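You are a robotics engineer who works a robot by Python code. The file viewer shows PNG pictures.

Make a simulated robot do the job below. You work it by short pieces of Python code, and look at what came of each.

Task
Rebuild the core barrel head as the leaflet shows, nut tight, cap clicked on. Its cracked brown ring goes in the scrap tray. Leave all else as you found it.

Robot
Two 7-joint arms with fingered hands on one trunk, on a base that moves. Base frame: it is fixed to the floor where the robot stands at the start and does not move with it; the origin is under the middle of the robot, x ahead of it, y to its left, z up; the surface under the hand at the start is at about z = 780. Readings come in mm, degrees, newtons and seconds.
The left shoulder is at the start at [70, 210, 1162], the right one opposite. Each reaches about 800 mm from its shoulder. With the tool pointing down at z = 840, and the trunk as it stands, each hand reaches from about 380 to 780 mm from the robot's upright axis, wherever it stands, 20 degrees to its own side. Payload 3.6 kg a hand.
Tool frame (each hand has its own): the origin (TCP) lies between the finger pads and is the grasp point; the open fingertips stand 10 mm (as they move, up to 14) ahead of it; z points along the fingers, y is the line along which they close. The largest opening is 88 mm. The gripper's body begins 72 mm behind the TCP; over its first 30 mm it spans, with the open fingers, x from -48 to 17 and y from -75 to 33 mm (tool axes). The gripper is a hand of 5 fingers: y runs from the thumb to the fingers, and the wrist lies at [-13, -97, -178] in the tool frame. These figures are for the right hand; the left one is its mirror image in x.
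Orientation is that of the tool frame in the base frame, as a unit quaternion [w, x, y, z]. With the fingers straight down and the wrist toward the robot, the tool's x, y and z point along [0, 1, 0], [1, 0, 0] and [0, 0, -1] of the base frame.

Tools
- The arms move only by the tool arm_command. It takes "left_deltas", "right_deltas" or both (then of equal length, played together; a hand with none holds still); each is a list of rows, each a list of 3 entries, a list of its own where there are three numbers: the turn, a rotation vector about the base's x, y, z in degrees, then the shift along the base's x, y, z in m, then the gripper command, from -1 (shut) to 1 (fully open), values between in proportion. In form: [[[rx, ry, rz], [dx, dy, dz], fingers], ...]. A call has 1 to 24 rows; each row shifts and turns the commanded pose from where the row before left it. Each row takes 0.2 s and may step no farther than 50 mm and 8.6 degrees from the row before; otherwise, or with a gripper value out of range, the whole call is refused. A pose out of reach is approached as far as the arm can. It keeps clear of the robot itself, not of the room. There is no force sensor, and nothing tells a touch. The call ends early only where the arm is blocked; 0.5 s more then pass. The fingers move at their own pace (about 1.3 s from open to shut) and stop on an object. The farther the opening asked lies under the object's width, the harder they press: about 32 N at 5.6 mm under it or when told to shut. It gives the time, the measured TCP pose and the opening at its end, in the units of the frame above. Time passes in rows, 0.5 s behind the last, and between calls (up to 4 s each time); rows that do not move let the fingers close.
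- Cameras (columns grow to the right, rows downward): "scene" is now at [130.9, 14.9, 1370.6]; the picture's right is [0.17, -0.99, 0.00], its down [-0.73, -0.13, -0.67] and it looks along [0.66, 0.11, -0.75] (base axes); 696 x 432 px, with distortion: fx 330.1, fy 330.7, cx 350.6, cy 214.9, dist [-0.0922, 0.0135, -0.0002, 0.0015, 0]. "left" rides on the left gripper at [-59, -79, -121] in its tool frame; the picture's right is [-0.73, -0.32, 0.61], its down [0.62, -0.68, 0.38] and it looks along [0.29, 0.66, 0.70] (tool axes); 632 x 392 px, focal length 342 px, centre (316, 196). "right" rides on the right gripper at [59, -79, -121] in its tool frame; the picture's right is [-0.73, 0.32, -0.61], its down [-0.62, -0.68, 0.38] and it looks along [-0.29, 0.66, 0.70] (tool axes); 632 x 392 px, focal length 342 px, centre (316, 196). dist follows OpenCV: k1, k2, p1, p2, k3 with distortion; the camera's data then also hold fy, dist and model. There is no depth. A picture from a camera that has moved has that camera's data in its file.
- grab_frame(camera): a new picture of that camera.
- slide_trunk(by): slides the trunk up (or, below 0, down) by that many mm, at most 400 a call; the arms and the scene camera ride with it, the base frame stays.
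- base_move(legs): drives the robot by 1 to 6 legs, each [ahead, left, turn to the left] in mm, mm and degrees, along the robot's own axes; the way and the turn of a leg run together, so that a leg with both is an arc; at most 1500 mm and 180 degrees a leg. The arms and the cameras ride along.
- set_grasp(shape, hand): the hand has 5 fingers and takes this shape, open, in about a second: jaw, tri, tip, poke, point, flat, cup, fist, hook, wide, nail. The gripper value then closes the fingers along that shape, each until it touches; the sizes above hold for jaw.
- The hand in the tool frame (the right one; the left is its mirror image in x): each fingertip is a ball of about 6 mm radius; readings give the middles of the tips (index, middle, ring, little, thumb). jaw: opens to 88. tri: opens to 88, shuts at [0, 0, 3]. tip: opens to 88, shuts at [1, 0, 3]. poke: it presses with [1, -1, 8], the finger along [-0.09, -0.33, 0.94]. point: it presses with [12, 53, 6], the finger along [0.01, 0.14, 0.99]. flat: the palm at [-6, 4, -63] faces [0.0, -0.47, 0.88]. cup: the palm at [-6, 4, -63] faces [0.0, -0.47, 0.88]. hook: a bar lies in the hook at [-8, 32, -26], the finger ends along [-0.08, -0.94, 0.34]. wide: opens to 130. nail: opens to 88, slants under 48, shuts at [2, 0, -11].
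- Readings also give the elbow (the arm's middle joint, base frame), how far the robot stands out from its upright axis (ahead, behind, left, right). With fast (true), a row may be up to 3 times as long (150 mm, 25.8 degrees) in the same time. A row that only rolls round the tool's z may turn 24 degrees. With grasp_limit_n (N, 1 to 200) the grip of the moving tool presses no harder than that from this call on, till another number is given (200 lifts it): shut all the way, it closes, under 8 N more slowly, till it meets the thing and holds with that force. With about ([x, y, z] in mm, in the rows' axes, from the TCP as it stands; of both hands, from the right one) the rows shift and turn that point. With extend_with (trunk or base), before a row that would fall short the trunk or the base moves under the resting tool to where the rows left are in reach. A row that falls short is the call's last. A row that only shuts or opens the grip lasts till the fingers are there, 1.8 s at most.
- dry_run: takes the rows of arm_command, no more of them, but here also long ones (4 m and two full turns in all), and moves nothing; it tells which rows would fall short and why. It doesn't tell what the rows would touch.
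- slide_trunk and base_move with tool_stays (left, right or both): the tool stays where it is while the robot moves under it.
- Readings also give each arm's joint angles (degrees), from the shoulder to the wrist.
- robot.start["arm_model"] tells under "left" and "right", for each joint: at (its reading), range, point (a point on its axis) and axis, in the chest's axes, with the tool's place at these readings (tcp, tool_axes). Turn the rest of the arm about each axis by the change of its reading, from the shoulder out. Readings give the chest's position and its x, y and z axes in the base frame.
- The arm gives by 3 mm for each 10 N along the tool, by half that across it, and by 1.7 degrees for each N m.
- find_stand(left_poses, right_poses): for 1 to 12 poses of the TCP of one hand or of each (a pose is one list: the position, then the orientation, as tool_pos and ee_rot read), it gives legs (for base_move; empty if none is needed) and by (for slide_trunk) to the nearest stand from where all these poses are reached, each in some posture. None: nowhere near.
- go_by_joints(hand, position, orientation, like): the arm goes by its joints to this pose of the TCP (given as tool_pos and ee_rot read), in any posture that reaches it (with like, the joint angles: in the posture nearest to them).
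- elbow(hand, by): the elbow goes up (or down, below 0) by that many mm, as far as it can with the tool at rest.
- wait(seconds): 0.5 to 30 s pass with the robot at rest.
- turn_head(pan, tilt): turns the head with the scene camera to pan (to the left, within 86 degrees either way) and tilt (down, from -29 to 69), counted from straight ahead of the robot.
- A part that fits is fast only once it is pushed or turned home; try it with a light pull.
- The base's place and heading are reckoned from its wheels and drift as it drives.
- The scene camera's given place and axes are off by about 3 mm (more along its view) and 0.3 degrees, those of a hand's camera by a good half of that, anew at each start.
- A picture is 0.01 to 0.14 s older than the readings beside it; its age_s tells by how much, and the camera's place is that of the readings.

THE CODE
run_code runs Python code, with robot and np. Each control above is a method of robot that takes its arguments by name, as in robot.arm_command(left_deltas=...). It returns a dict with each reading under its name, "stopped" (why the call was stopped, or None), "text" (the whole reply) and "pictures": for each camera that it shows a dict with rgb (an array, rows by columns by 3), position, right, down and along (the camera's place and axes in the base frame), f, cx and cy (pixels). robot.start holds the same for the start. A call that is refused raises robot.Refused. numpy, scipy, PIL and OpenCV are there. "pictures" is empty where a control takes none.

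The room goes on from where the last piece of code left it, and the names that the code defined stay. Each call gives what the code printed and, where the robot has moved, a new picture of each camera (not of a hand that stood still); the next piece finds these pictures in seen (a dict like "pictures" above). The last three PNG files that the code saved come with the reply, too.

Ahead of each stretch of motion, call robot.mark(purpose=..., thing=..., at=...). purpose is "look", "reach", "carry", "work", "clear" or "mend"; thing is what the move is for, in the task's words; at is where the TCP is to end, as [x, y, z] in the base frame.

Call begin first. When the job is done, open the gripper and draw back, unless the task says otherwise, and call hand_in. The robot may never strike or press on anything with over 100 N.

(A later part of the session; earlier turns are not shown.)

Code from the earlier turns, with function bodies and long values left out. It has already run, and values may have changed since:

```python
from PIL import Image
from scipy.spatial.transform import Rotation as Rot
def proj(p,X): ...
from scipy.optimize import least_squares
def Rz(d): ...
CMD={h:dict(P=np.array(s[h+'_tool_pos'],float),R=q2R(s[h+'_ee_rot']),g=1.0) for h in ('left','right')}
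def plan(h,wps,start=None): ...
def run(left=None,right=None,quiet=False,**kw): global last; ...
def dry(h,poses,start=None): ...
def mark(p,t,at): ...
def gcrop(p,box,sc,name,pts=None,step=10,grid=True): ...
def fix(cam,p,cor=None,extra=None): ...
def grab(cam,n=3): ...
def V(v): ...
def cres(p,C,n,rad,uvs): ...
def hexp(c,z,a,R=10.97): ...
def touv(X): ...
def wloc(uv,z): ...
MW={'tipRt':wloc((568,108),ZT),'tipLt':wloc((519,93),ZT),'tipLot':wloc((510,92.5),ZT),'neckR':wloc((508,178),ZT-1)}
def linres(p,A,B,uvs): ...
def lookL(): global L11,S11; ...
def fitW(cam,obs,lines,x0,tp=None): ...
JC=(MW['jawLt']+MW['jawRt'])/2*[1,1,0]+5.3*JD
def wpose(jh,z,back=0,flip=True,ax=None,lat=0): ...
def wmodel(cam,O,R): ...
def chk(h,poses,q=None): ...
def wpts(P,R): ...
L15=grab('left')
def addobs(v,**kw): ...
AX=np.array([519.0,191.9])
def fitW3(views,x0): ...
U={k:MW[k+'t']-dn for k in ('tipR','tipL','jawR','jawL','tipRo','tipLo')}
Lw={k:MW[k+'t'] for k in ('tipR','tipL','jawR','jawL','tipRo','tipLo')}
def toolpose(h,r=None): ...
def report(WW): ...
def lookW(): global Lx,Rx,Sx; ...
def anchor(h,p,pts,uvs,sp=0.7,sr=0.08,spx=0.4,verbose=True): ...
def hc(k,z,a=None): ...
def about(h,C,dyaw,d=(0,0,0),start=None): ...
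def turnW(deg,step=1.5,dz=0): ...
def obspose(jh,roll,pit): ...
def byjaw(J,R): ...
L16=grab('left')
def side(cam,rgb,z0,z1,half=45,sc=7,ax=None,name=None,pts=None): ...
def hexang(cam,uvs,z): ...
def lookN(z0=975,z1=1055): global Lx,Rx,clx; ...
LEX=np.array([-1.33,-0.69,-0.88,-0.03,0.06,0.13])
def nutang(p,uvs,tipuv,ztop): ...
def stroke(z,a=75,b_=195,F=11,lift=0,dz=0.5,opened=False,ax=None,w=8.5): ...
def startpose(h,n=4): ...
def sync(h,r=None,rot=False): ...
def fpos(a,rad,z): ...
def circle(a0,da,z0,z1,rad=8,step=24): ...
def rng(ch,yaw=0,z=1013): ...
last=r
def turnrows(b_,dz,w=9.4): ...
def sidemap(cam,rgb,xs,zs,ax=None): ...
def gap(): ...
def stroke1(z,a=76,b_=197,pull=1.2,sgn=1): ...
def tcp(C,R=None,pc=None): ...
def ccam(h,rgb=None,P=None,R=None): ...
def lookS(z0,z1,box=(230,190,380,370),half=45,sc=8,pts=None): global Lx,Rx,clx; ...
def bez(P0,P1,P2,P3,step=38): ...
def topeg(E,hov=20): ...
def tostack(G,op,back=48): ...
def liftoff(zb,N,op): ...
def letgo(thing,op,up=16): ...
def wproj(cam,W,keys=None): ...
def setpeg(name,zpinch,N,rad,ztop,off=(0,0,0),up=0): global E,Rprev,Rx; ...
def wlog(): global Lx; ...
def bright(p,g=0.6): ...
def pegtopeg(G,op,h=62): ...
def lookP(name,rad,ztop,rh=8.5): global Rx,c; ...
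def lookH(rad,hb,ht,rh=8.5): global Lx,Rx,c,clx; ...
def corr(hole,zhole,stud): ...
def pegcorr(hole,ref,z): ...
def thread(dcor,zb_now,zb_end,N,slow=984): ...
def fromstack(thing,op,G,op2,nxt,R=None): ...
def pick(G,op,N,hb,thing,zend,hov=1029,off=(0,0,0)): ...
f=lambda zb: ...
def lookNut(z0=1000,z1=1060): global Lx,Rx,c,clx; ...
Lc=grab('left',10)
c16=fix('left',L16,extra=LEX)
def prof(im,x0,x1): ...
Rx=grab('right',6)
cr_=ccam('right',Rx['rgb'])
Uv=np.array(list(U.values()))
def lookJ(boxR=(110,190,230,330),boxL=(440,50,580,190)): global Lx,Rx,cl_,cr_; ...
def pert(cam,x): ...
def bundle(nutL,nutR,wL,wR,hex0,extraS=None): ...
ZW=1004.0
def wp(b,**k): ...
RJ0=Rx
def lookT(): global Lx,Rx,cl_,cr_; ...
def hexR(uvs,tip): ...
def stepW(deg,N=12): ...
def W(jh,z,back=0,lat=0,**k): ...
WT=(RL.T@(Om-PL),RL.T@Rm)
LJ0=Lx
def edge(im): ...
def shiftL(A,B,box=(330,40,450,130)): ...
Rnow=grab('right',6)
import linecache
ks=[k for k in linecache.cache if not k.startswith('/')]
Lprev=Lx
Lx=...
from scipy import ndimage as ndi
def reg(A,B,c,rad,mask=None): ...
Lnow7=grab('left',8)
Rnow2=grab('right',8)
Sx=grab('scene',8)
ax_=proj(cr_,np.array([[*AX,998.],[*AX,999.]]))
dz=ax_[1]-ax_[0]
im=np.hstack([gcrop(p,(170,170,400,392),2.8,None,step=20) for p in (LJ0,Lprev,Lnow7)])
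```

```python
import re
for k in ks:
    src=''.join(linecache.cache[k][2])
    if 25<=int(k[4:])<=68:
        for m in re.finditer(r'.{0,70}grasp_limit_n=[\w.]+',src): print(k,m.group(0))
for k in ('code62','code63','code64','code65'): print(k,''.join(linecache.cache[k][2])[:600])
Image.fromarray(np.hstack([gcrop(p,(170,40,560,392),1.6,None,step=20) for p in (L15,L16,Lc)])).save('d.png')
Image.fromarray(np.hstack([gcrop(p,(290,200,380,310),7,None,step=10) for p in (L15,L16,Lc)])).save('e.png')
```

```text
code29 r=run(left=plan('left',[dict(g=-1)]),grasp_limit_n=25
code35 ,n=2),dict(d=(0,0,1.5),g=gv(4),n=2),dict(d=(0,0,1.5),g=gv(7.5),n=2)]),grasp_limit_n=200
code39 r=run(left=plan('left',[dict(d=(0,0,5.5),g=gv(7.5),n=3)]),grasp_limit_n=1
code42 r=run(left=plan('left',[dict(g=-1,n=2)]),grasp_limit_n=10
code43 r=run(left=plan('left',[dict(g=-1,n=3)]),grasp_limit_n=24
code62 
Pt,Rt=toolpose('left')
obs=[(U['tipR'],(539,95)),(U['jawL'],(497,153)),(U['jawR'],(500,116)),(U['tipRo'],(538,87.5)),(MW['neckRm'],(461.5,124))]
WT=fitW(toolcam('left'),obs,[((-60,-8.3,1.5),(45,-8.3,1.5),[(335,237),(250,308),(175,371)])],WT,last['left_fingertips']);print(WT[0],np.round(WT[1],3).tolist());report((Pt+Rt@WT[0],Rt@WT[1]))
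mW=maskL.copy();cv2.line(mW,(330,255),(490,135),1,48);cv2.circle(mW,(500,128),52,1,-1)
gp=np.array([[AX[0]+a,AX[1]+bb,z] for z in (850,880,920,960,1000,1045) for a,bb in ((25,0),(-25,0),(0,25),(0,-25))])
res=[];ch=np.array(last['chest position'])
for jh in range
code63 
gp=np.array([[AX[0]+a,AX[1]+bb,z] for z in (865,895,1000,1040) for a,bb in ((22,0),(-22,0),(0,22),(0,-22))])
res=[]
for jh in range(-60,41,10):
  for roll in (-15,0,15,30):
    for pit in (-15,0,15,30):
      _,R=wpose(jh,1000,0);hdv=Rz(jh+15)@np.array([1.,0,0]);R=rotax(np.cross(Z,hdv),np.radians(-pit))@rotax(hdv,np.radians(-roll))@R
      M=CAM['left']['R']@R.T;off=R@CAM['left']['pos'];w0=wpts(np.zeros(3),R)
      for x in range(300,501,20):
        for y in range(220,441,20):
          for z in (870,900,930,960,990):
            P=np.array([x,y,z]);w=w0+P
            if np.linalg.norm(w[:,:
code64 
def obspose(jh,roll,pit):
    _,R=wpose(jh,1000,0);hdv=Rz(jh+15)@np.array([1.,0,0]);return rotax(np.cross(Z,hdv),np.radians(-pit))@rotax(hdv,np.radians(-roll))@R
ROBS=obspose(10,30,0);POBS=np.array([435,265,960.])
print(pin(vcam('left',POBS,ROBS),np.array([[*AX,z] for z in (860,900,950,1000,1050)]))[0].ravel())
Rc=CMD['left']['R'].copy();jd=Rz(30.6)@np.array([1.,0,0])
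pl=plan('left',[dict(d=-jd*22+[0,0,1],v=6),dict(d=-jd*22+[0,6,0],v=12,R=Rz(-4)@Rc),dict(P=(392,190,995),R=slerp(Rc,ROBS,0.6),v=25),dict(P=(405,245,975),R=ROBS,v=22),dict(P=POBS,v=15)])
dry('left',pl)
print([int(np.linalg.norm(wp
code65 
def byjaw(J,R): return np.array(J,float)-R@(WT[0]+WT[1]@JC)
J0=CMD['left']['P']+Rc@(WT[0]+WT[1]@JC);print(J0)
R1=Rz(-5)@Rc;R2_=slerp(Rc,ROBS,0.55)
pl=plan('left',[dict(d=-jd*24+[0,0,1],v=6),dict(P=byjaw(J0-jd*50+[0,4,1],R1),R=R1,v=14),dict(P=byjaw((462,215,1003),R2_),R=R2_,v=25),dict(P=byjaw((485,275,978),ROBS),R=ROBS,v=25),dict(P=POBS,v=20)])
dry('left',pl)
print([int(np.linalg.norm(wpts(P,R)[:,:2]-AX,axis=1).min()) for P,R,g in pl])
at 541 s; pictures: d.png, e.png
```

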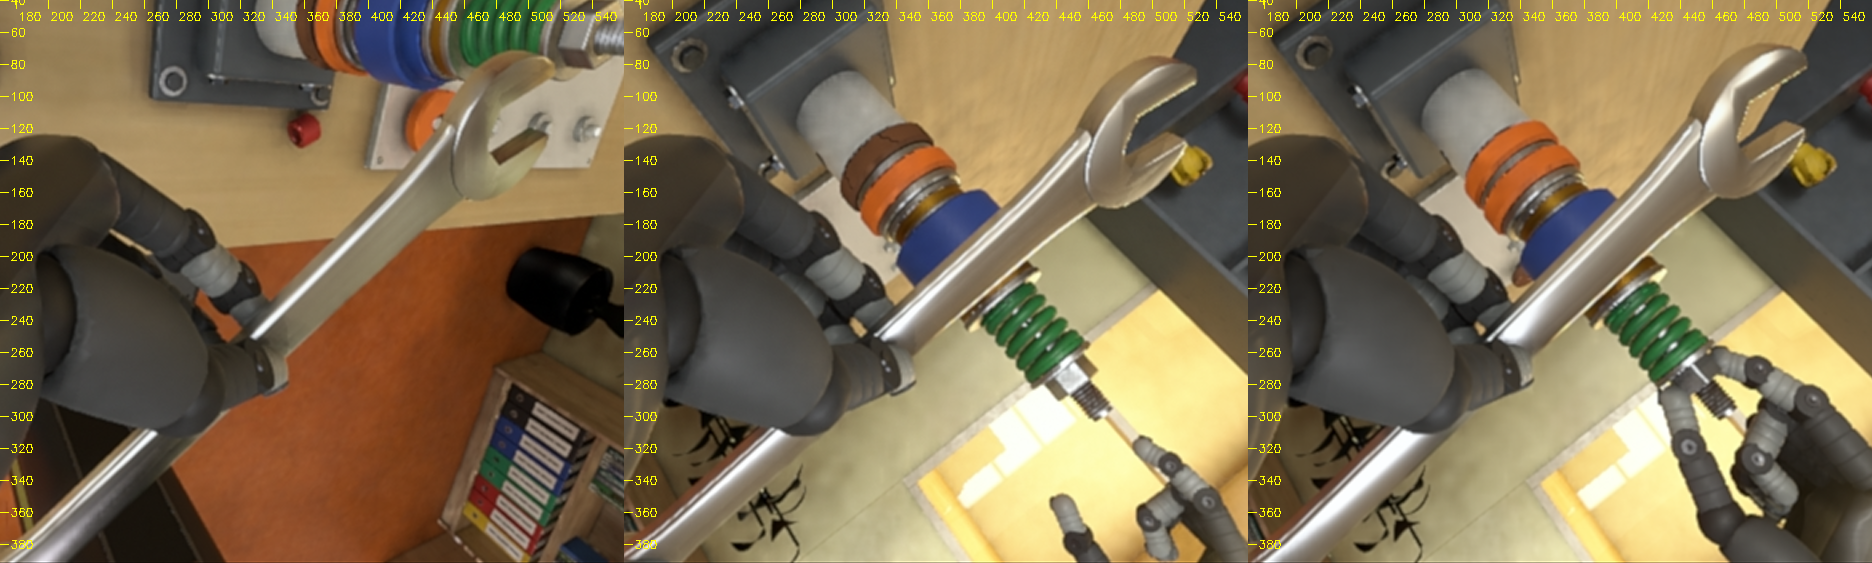

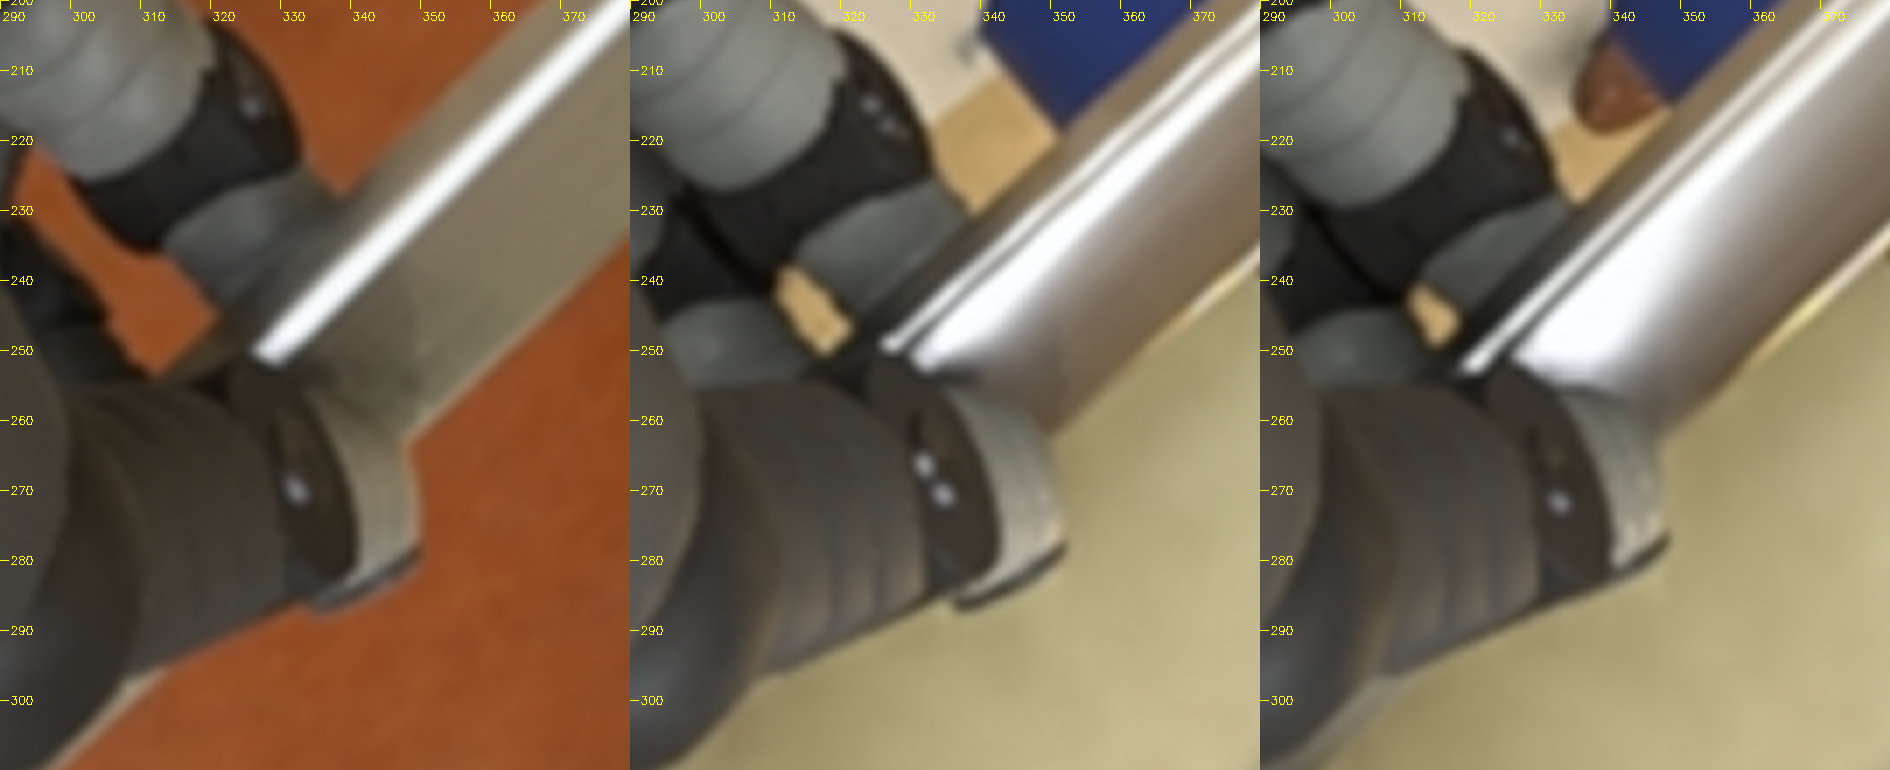

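```python
pl=turnW(3,1.5);mark('mend','wrench, slid in the pinch',about('left',AX,9)['P'])
dry('left',turnW(10,1.5))
r=run(left=pl,grasp_limit_n=12,quiet=True);sync('left')
r=run(left=plan('left',[dict(n=2)])+turnW(5,1.25),grasp_limit_n=2);print(sync('left'),r['left_fingertips'],r['left_opening'])
lookT()
Image.fromarray(np.hstack([gcrop(p,(290,200,380,310),7,None,step=10) for p in (LJ0,Lnow7,Lx)])).save('e.png')
```

```text
every row is in reach
left fingertips at the last pose, as now bent (base frame): [[450.0, 252.0, 998.0], [439.0, 259.0, 996.0], [428.0, 268.0, 994.0], [423.0, 284.0, 990.0], [444.0, 256.0, 1007.0]]
t=543.5 left pos [ 449.5  260.  1002.3] err [ 0.8  0.  -0.1] rot err [-0.4  0.1 -0.3] open 0.2 q [  84.6   56.8 -120.2   72.4  151.8  -71.4   35.9]
[-0.1  0.1  0.1] [[-5.3, 8.5, 3.1], [8.5, 4.9, 3.1], [23.8, 1.7, 0.6], [36.2, 2.0, -9.3], [-0.3, -7.0, 2.1]] 0.2
at 544 s; pictures: scene, left, a.png, b.png, e.png
```

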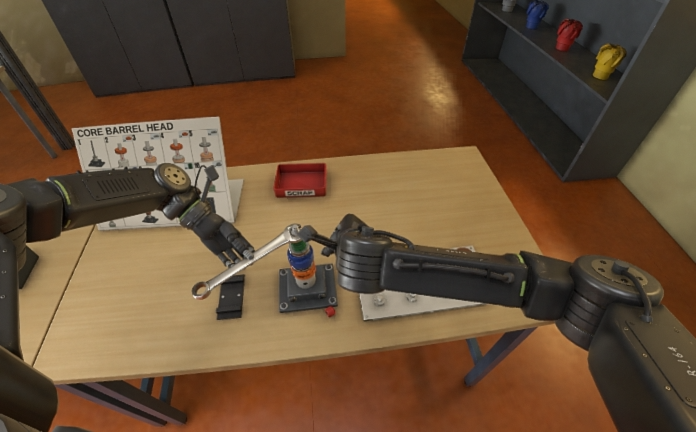

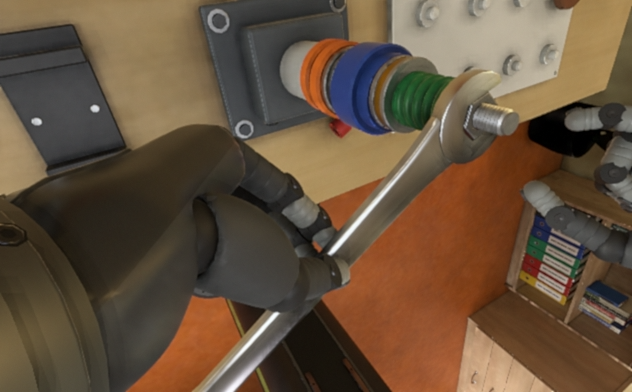

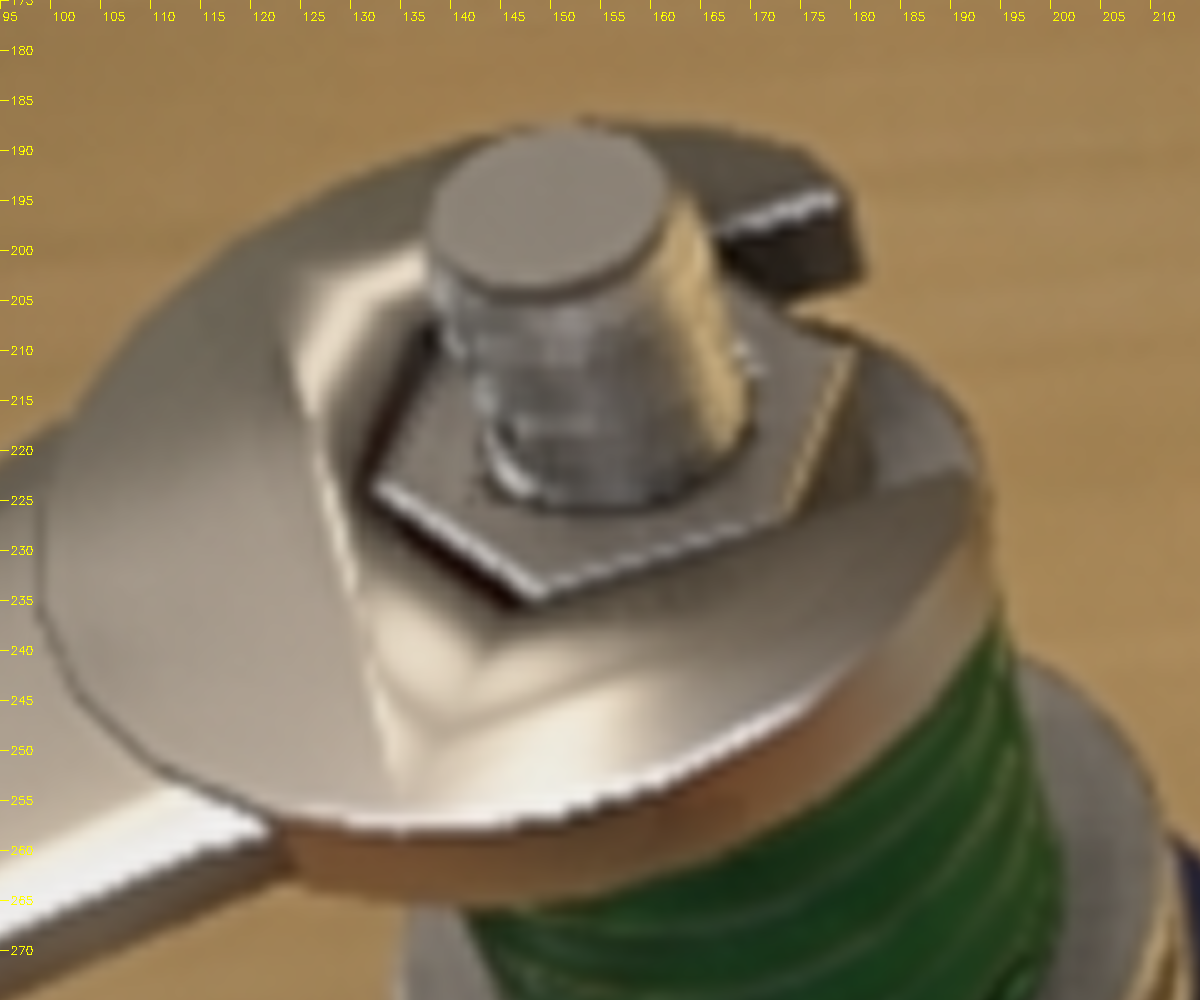

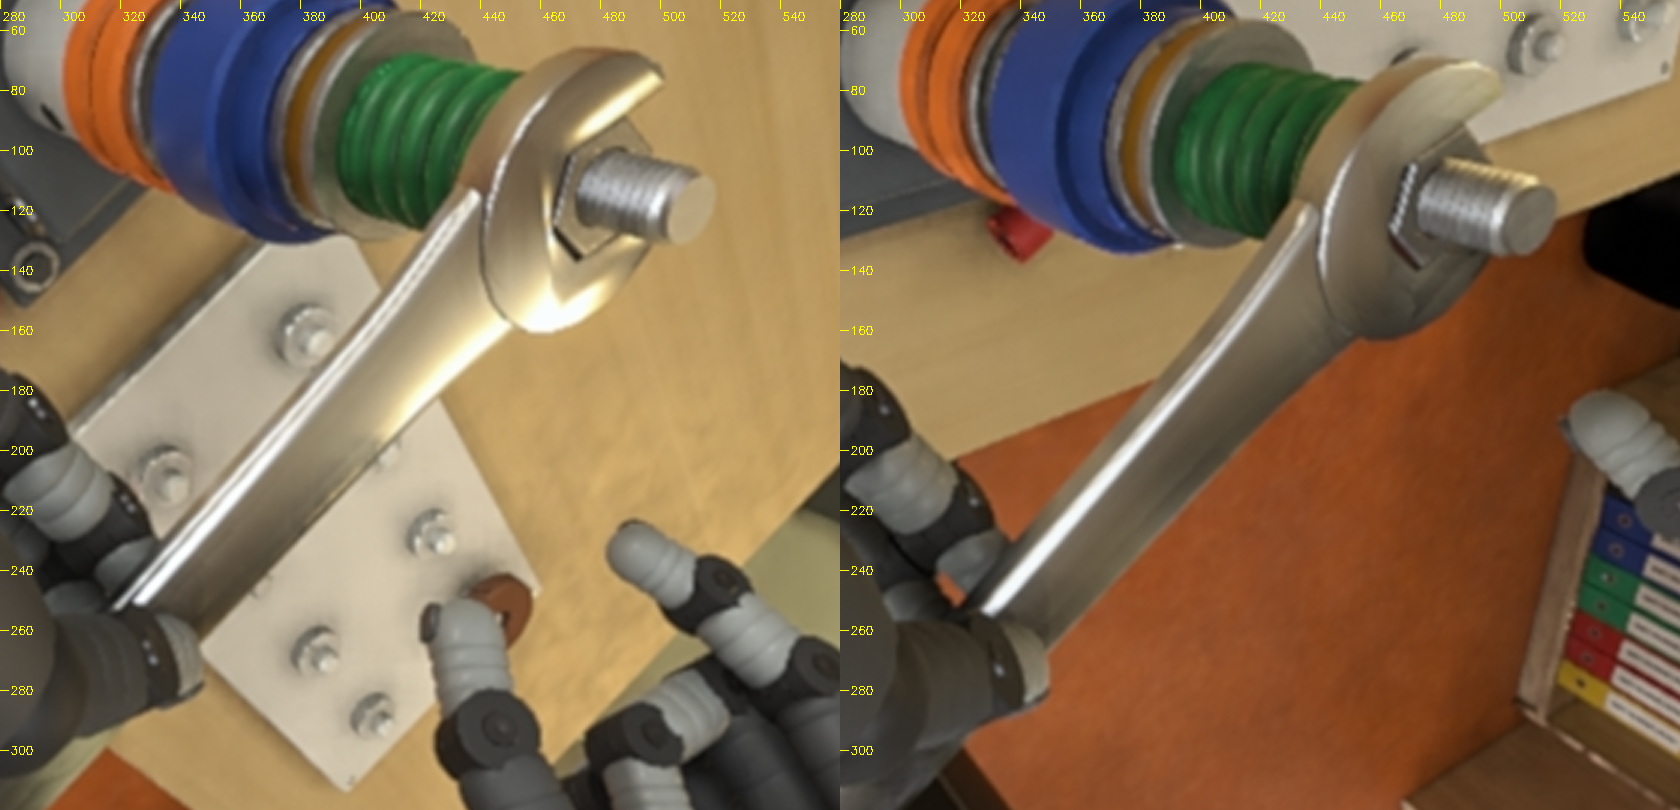

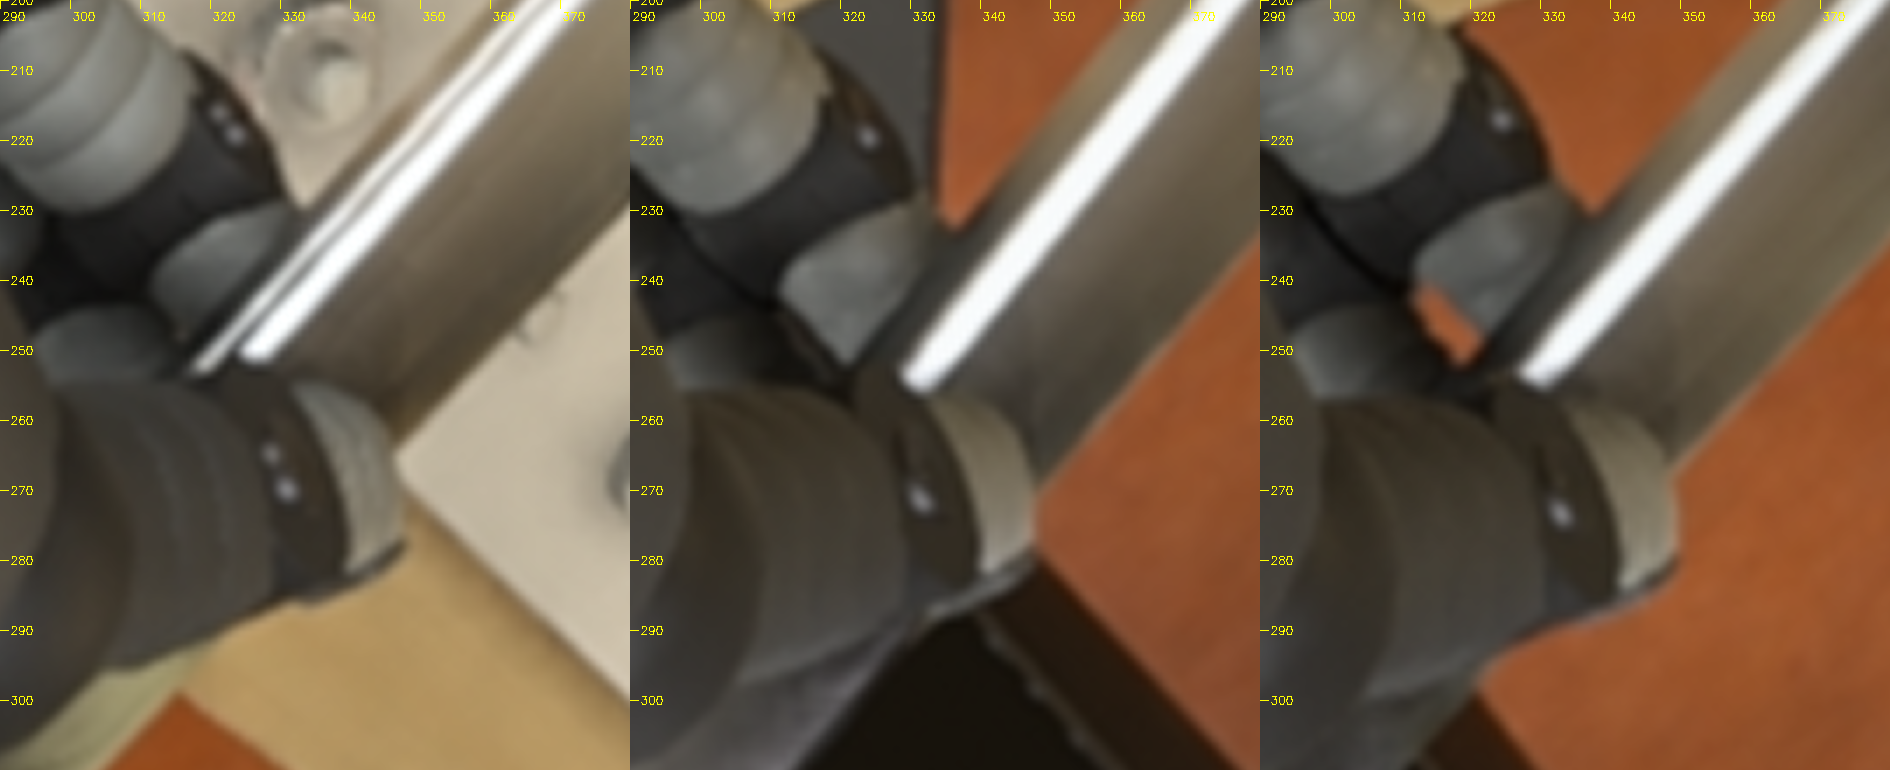

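```python
r=run(left=turnW(3,1.0),grasp_limit_n=2,quiet=True);sync('left')
La=grab('left',4)
r=run(left=plan('left',[dict(n=3)]),grasp_limit_n=12);print(sync('left'),r['left_fingertips'],r['left_opening'])
lookT()
Image.fromarray(np.hstack([gcrop(p,(290,200,380,310),7,None,step=10) for p in (LJ0,La,Lx)])).save('e.png')
```

```text
t=545.3 left pos [ 445.5  257.1 1001.6] err [ 0.2  1.1 -0.9] rot err [-0.5  0.2 -0.2] open 0.2 q [  81.1   60.2 -114.3   76.4  148.2  -68.8   40.4]
[0.2 0.2 0.2] [[-5.5, 6.3, 3.3], [10.4, 4.1, 3.5], [23.3, 1.2, 1.1], [36.2, 2.0, -9.3], [-0.6, -4.2, 2.1]] 0.2
at 545 s; pictures: scene, left, a.png, b.png, e.png
```

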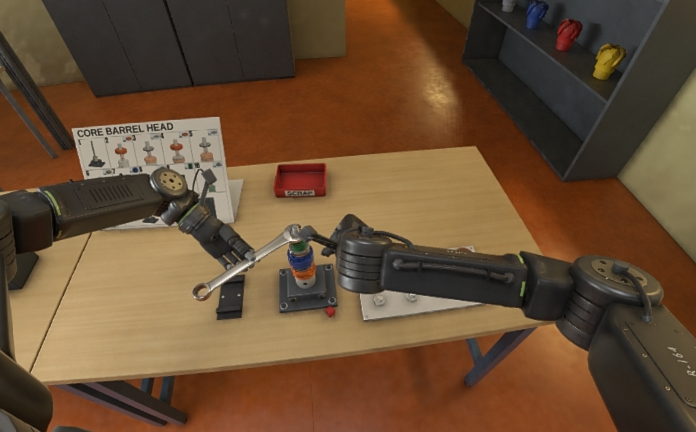

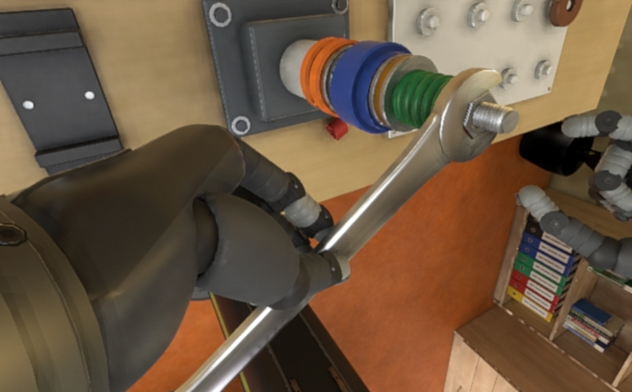

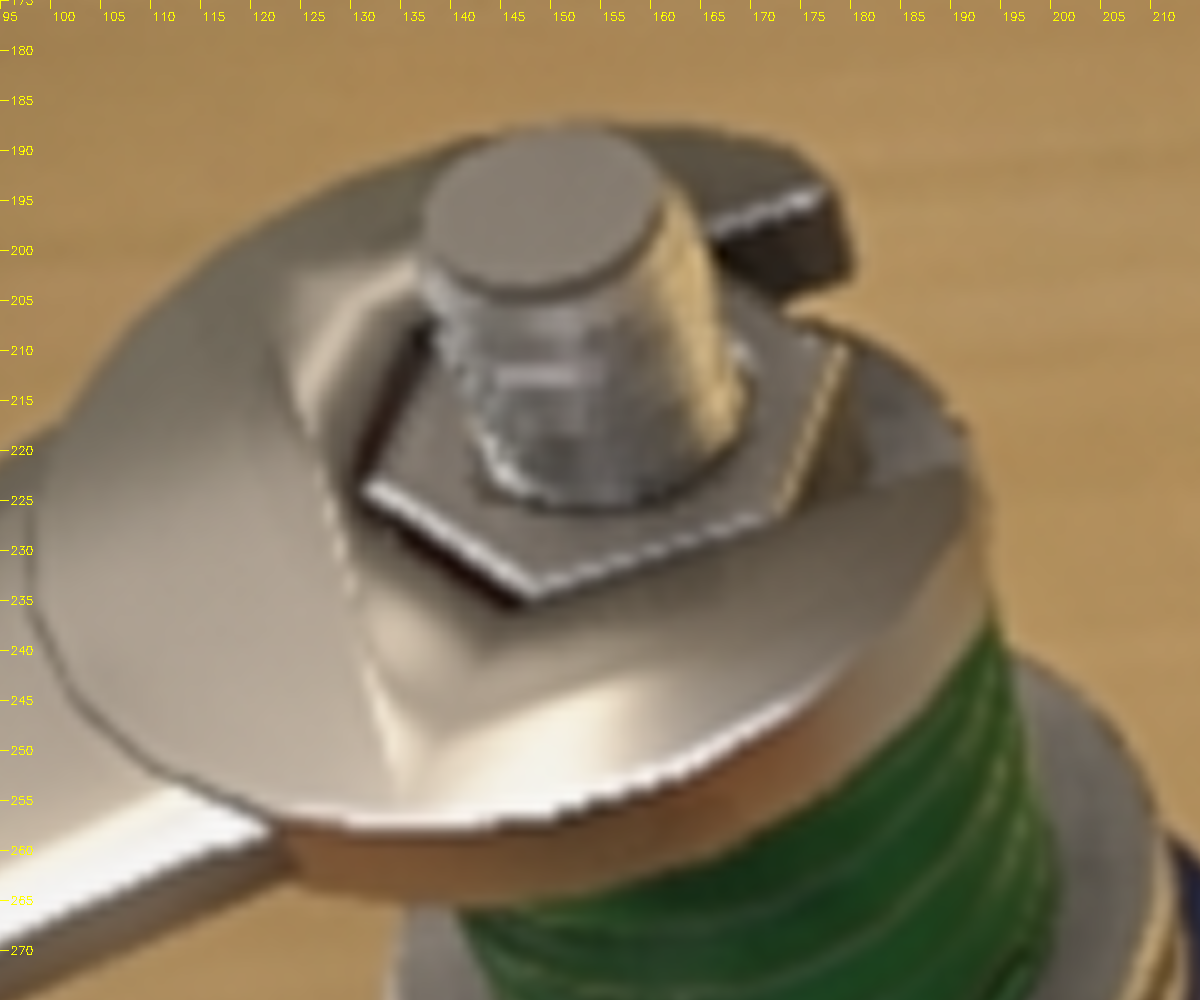

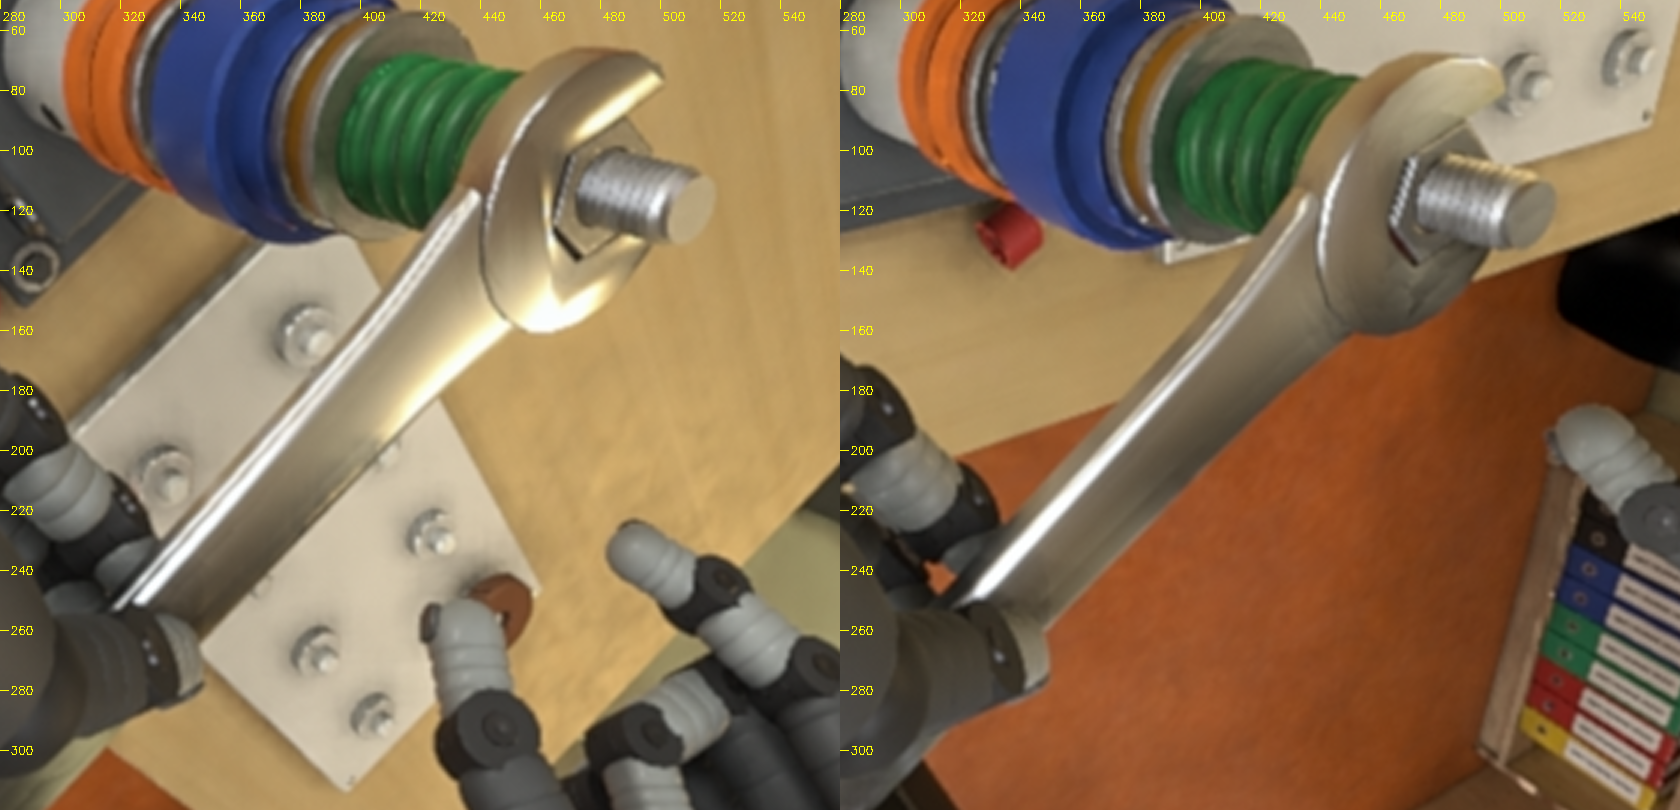

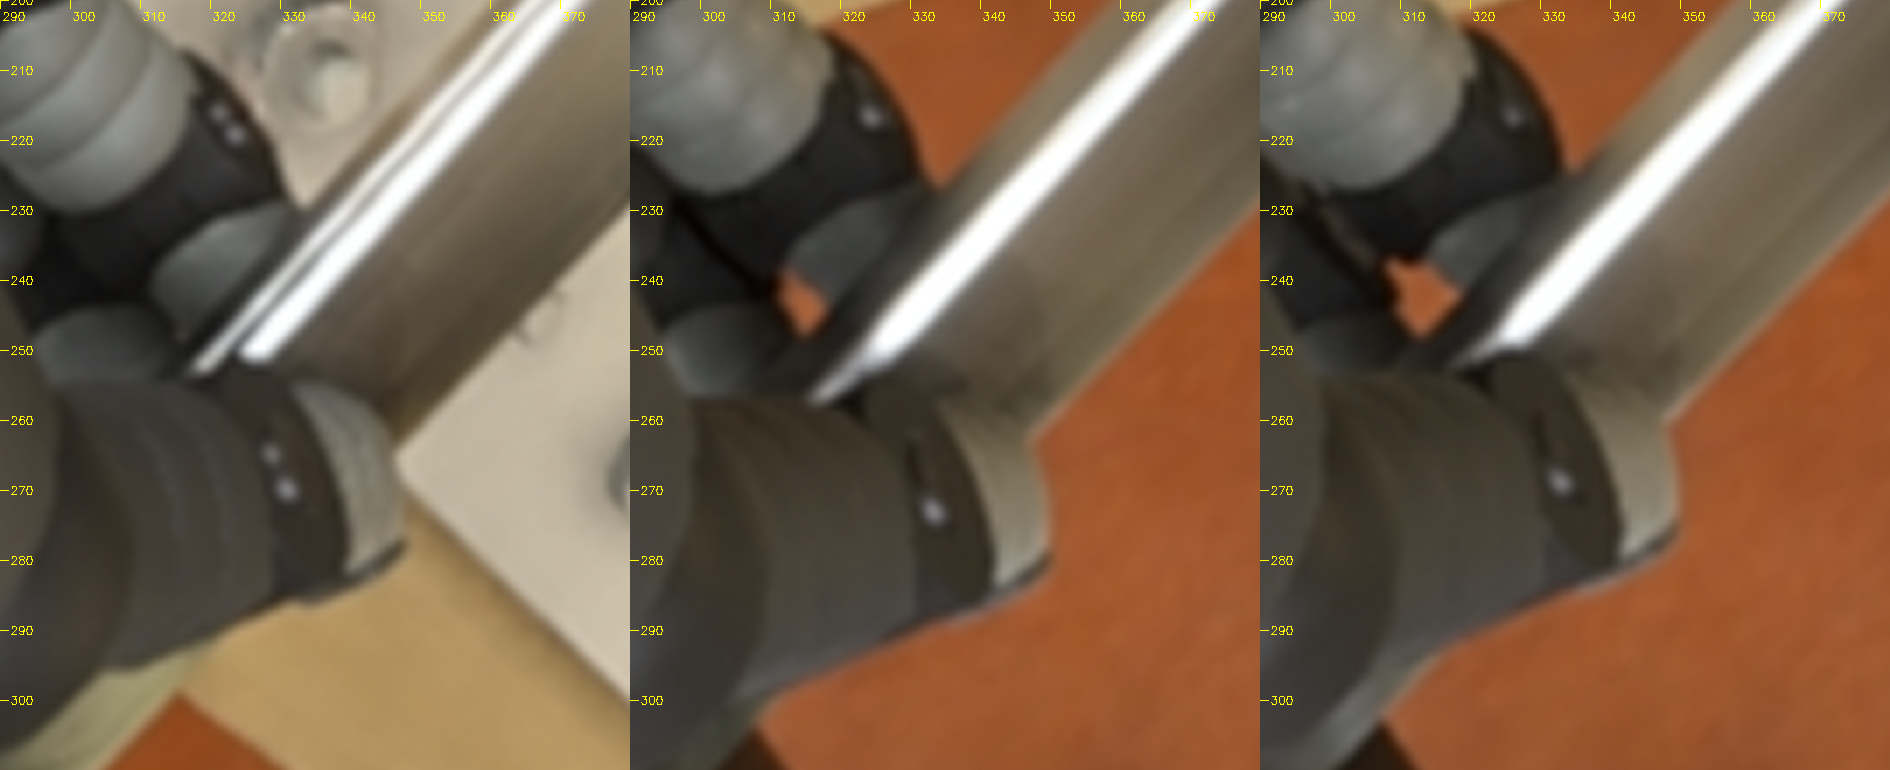

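```python
PL,RL=CMD['left']['P'],CMD['left']['R']
# the wrench as it lies now: jaw on the axis, heading -55.3
W0=(PL+RL@WT[0],RL@WT[1]);J0=W0[0]+W0[1]@JC;Q=Rz(-1.8)
WT=(RL.T@(J0+Q@(W0[0]-J0)-PL),RL.T@Q@W0[1]);report((PL+RL@WT[0],RL@WT[1]))
wps=[W(-56.3,ZW,0.8),W(-56.7,ZW,8,v=6),W(-56.7,ZW,20,v=8),W(-55,ZW+1,29,v=10)]
for jh in np.linspace(-55,3.2,15)[1:]: wps.append(W(jh,ZW+1,29))
wps+= [W(3.2,ZW+1,27,v=6)]
pl=plan('left',wps);print(len(pl),pl[0][0],CMD['left']['P'])
r=dry('left',pl)
if 'every row is in reach' in r['text']:
    mark('work','nut: last bite with the wrench',pl[-1][0])
    r=run(left=pl,grasp_limit_n=12);print(sync('left'),r['left_fingertips'])
    lookJ(boxR=(70,170,210,310),boxL=(440,30,600,190));RB3=Rx;LB3=Lx
```

```text
jaw centre [ 518.7  192.6 1004.1] heading -55.8 pitch -0.0 roll 0.0 axis ahead/left of jaw [ 0.8 -0.1]
21 [ 447.   258.1 1002.6] [ 445.4  256.2 1002.7]
every row is in reach
left fingertips at the last pose, as now bent (base frame): [[407.0, 163.0, 998.0], [393.0, 156.0, 996.0], [380.0, 151.0, 995.0], [364.0, 156.0, 991.0], [400.0, 159.0, 1008.0]]
t=550.5 left pos [ 398.3  161.9 1004.3] err [-1.  -0.1  0.7] rot err [-0.4  0.1 -0.2] open 0.2 q [  1.2  73.2 -38.9 132.8  40.  -27.7 169.9]
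[-0.1 -0.1 -0.3] [[-3.8, 7.5, 3.4], [8.3, 4.4, 3.9], [23.3, 1.0, 0.8], [36.2, 2.0, -9.3], [-0.2, -5.4, 2.2]]
at 551 s; pictures: scene, left, a.png, b.png
```

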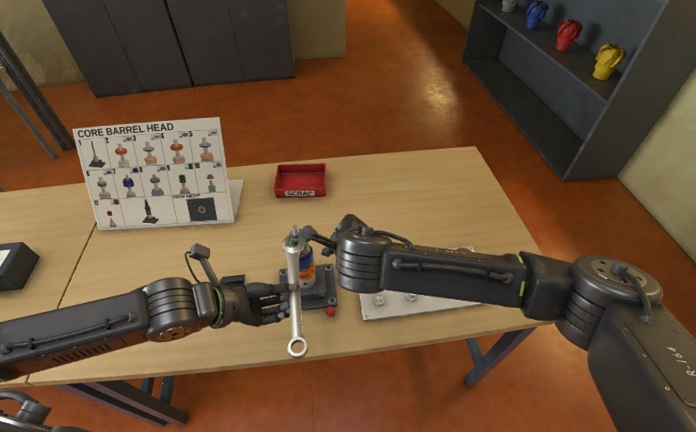

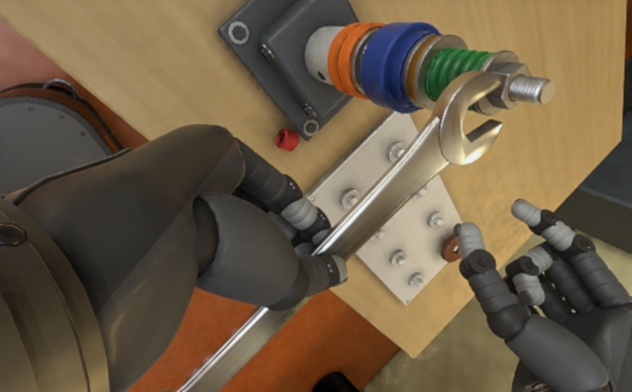

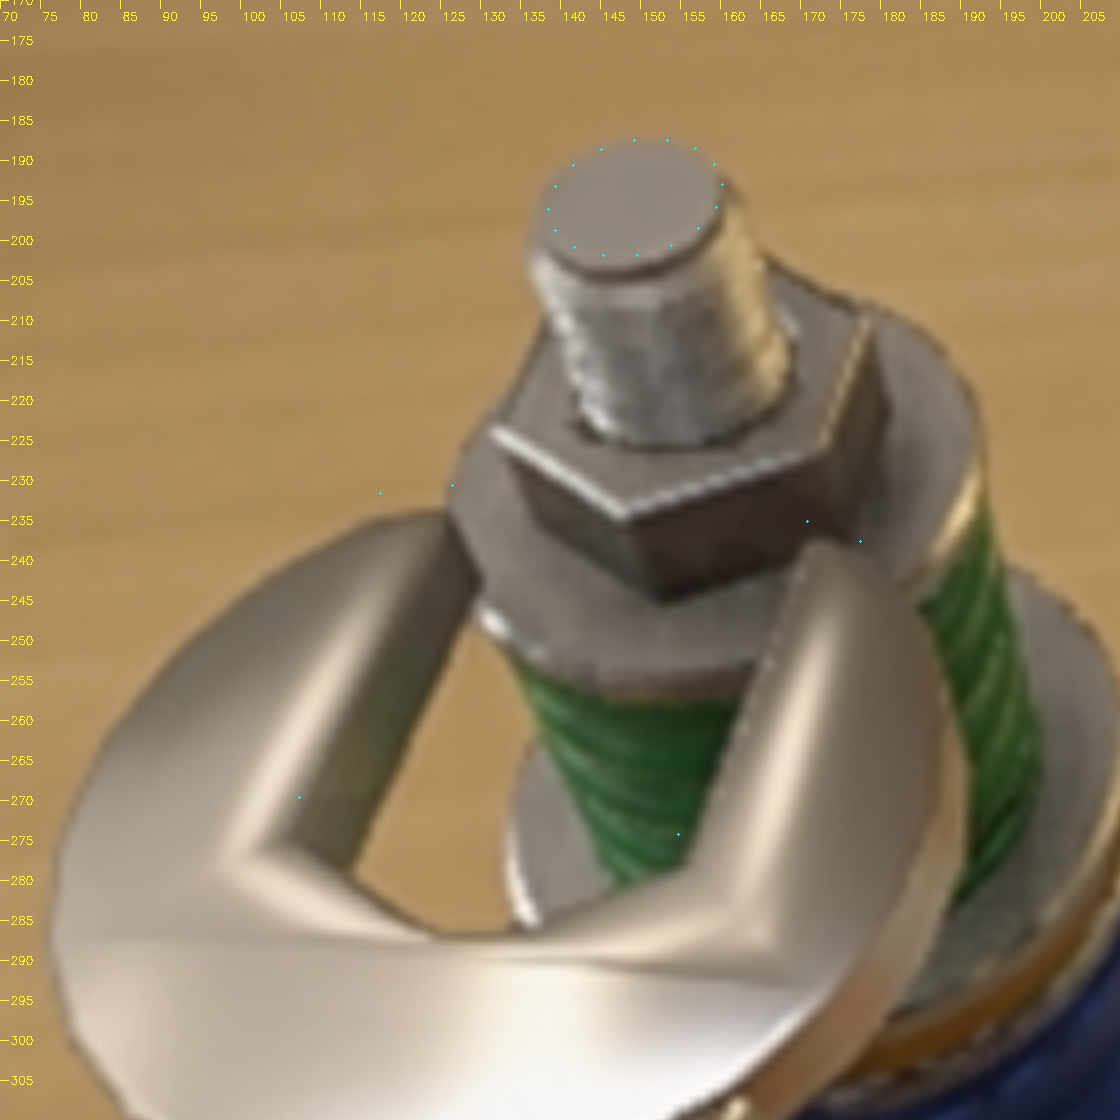

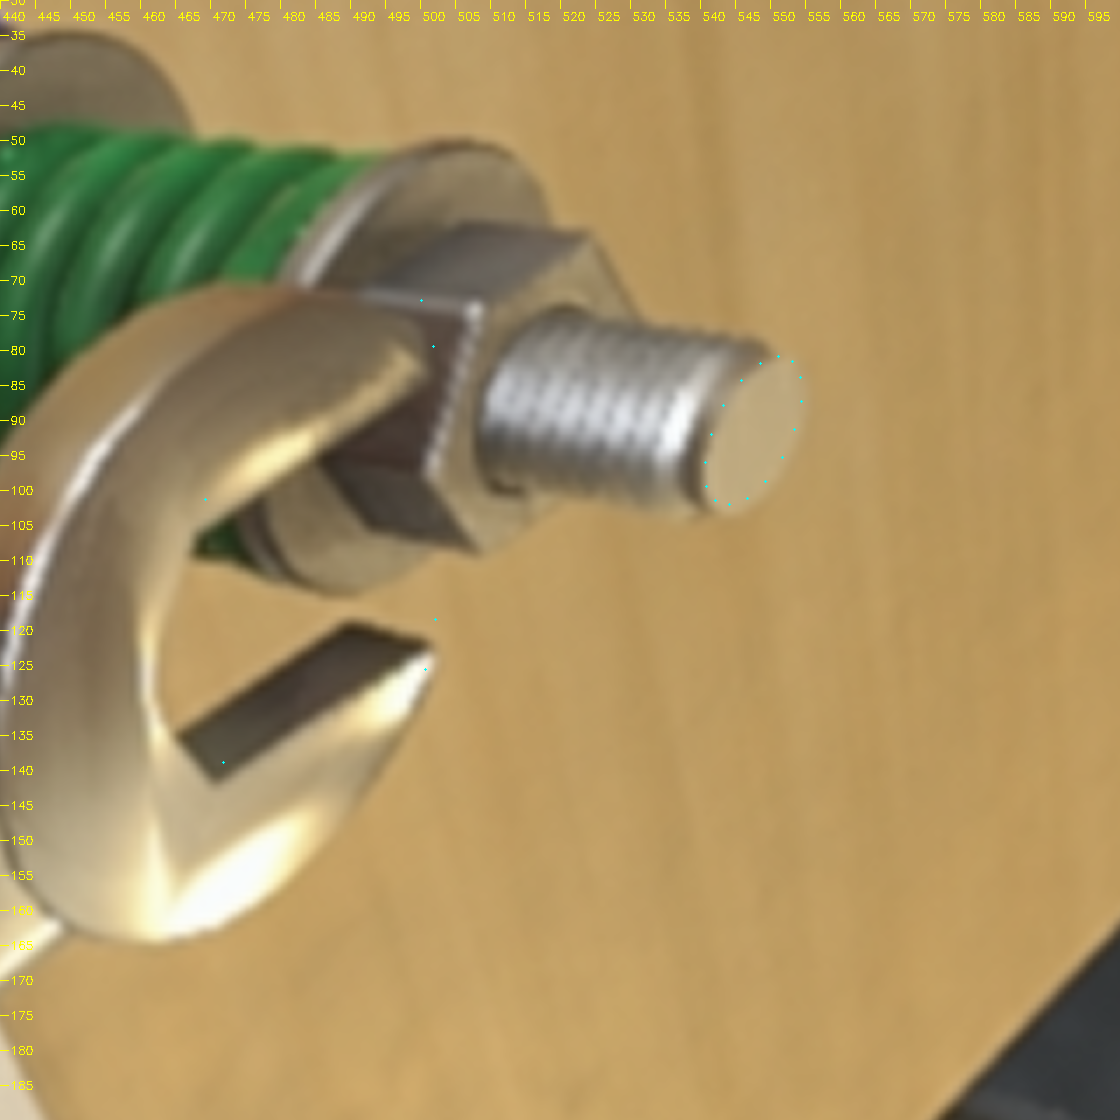

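```python
nutR=[((120,'t'),(131.3,223.5)),((180,'t'),(148,233.8)),((240,'t'),(172.5,225.3)),((300,'t'),(178.3,209.3)),((120,'b'),(137,235.5)),((180,'b'),(152.8,245.2)),((300,'b'),(181.3,221)),('tip',(148.5,195.5))]
nutL=[((120,'t'),(508,74.3)),((180,'t'),(501.5,97.3)),((240,'t'),(509,109)),((60,'t'),(524,63.3)),((120,'b'),(491.5,72)),((180,'b'),(485,95)),((60,'b'),(505.5,62)),((240,'b'),(493,105.3)),('tip',(547.5,92))]
wR=[(Uv[0],(125.5,234.3)),(Uv[1],(171,237.7)),(Uv[2],(104.3,274.5)),(Uv[3],(155.3,279))]
wL=[(Uv[2],(467.5,105.5)),(Uv[3],(471,141.7)),(Uv[1],(502,122)),(Uv[0],(501,84))]
Wn,hx=bundle(nutL,nutR,wL,wR,3)
PL,RL=CMD['left']['P'],CMD['left']['R']
print(RL.T@(Wn[0]-PL),RL.T@Wn[1])
```

```text
cams [-2.   1.1  1.7  0.  -0.1  0.   0.7  0.1 -0.5  0.1 -0.1 -0. ] hex 4.4 rms 1.0 max 3.2
jaw centre [ 490.4  189.2 1005.8] heading 2.4 pitch 1.3 roll 0.6 axis ahead/left of jaw [28.7  1.5]
[ 2.8 -1.5  0.4] [[-0.9  0.1  0.3]
 [ 0.3 -0.2  0.9]
 [ 0.2  1.   0.1]]
at 551 s; pictures: none, as the robot has not moved
```

```python
WT=(RL.T@(Wn[0]-PL),RL.T@Wn[1])
pl=plan('left',[W(4.4,ZW,26,n=1),W(4.4,ZW,22.5,n=1)])
print(pl[-1][0],np.degrees(Rot.from_matrix(pl[-1][1]@RL.T).as_rotvec()))
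r=dry('left',pl+plan('left',[W(4.4,ZW,0,v=6)],start=dict(P=pl[-1][0],R=pl[-1][1],g=-1)))
if 'every row is in reach' in r['text']:
    mark('work','nut: last bite with the wrench',pl[-1][0])
    r=run(left=pl,grasp_limit_n=12);print(sync('left'),r['left_fingertips'])
    lookJ(boxR=(70,170,210,310),boxL=(440,30,600,190))
```

```text
[ 405.9  161.4 1003.4] [0.5 1.4 1. ]
every row is in reach
left fingertips at the last pose, as now bent (base frame): [[435.0, 164.0, 998.0], [425.0, 157.0, 996.0], [409.0, 152.0, 995.0], [393.0, 156.0, 992.0], [428.0, 160.0, 1008.0]]
t=551.4 left pos [ 403.9  160.3 1003.4] err [-2.  -1.1 -0. ] rot err [-0.2  0.   0. ] open 0.2 q [  1.4  71.  -36.9 132.4  42.5 -31.7 168.3]
[0.  0.1 0.2] [[-3.8, 7.5, 3.4], [8.3, 4.4, 3.9], [22.8, 2.2, 0.5], [36.2, 2.0, -9.3], [-0.2, -5.4, 2.2]]
at 551 s; pictures: scene, left, a.png, b.png
```

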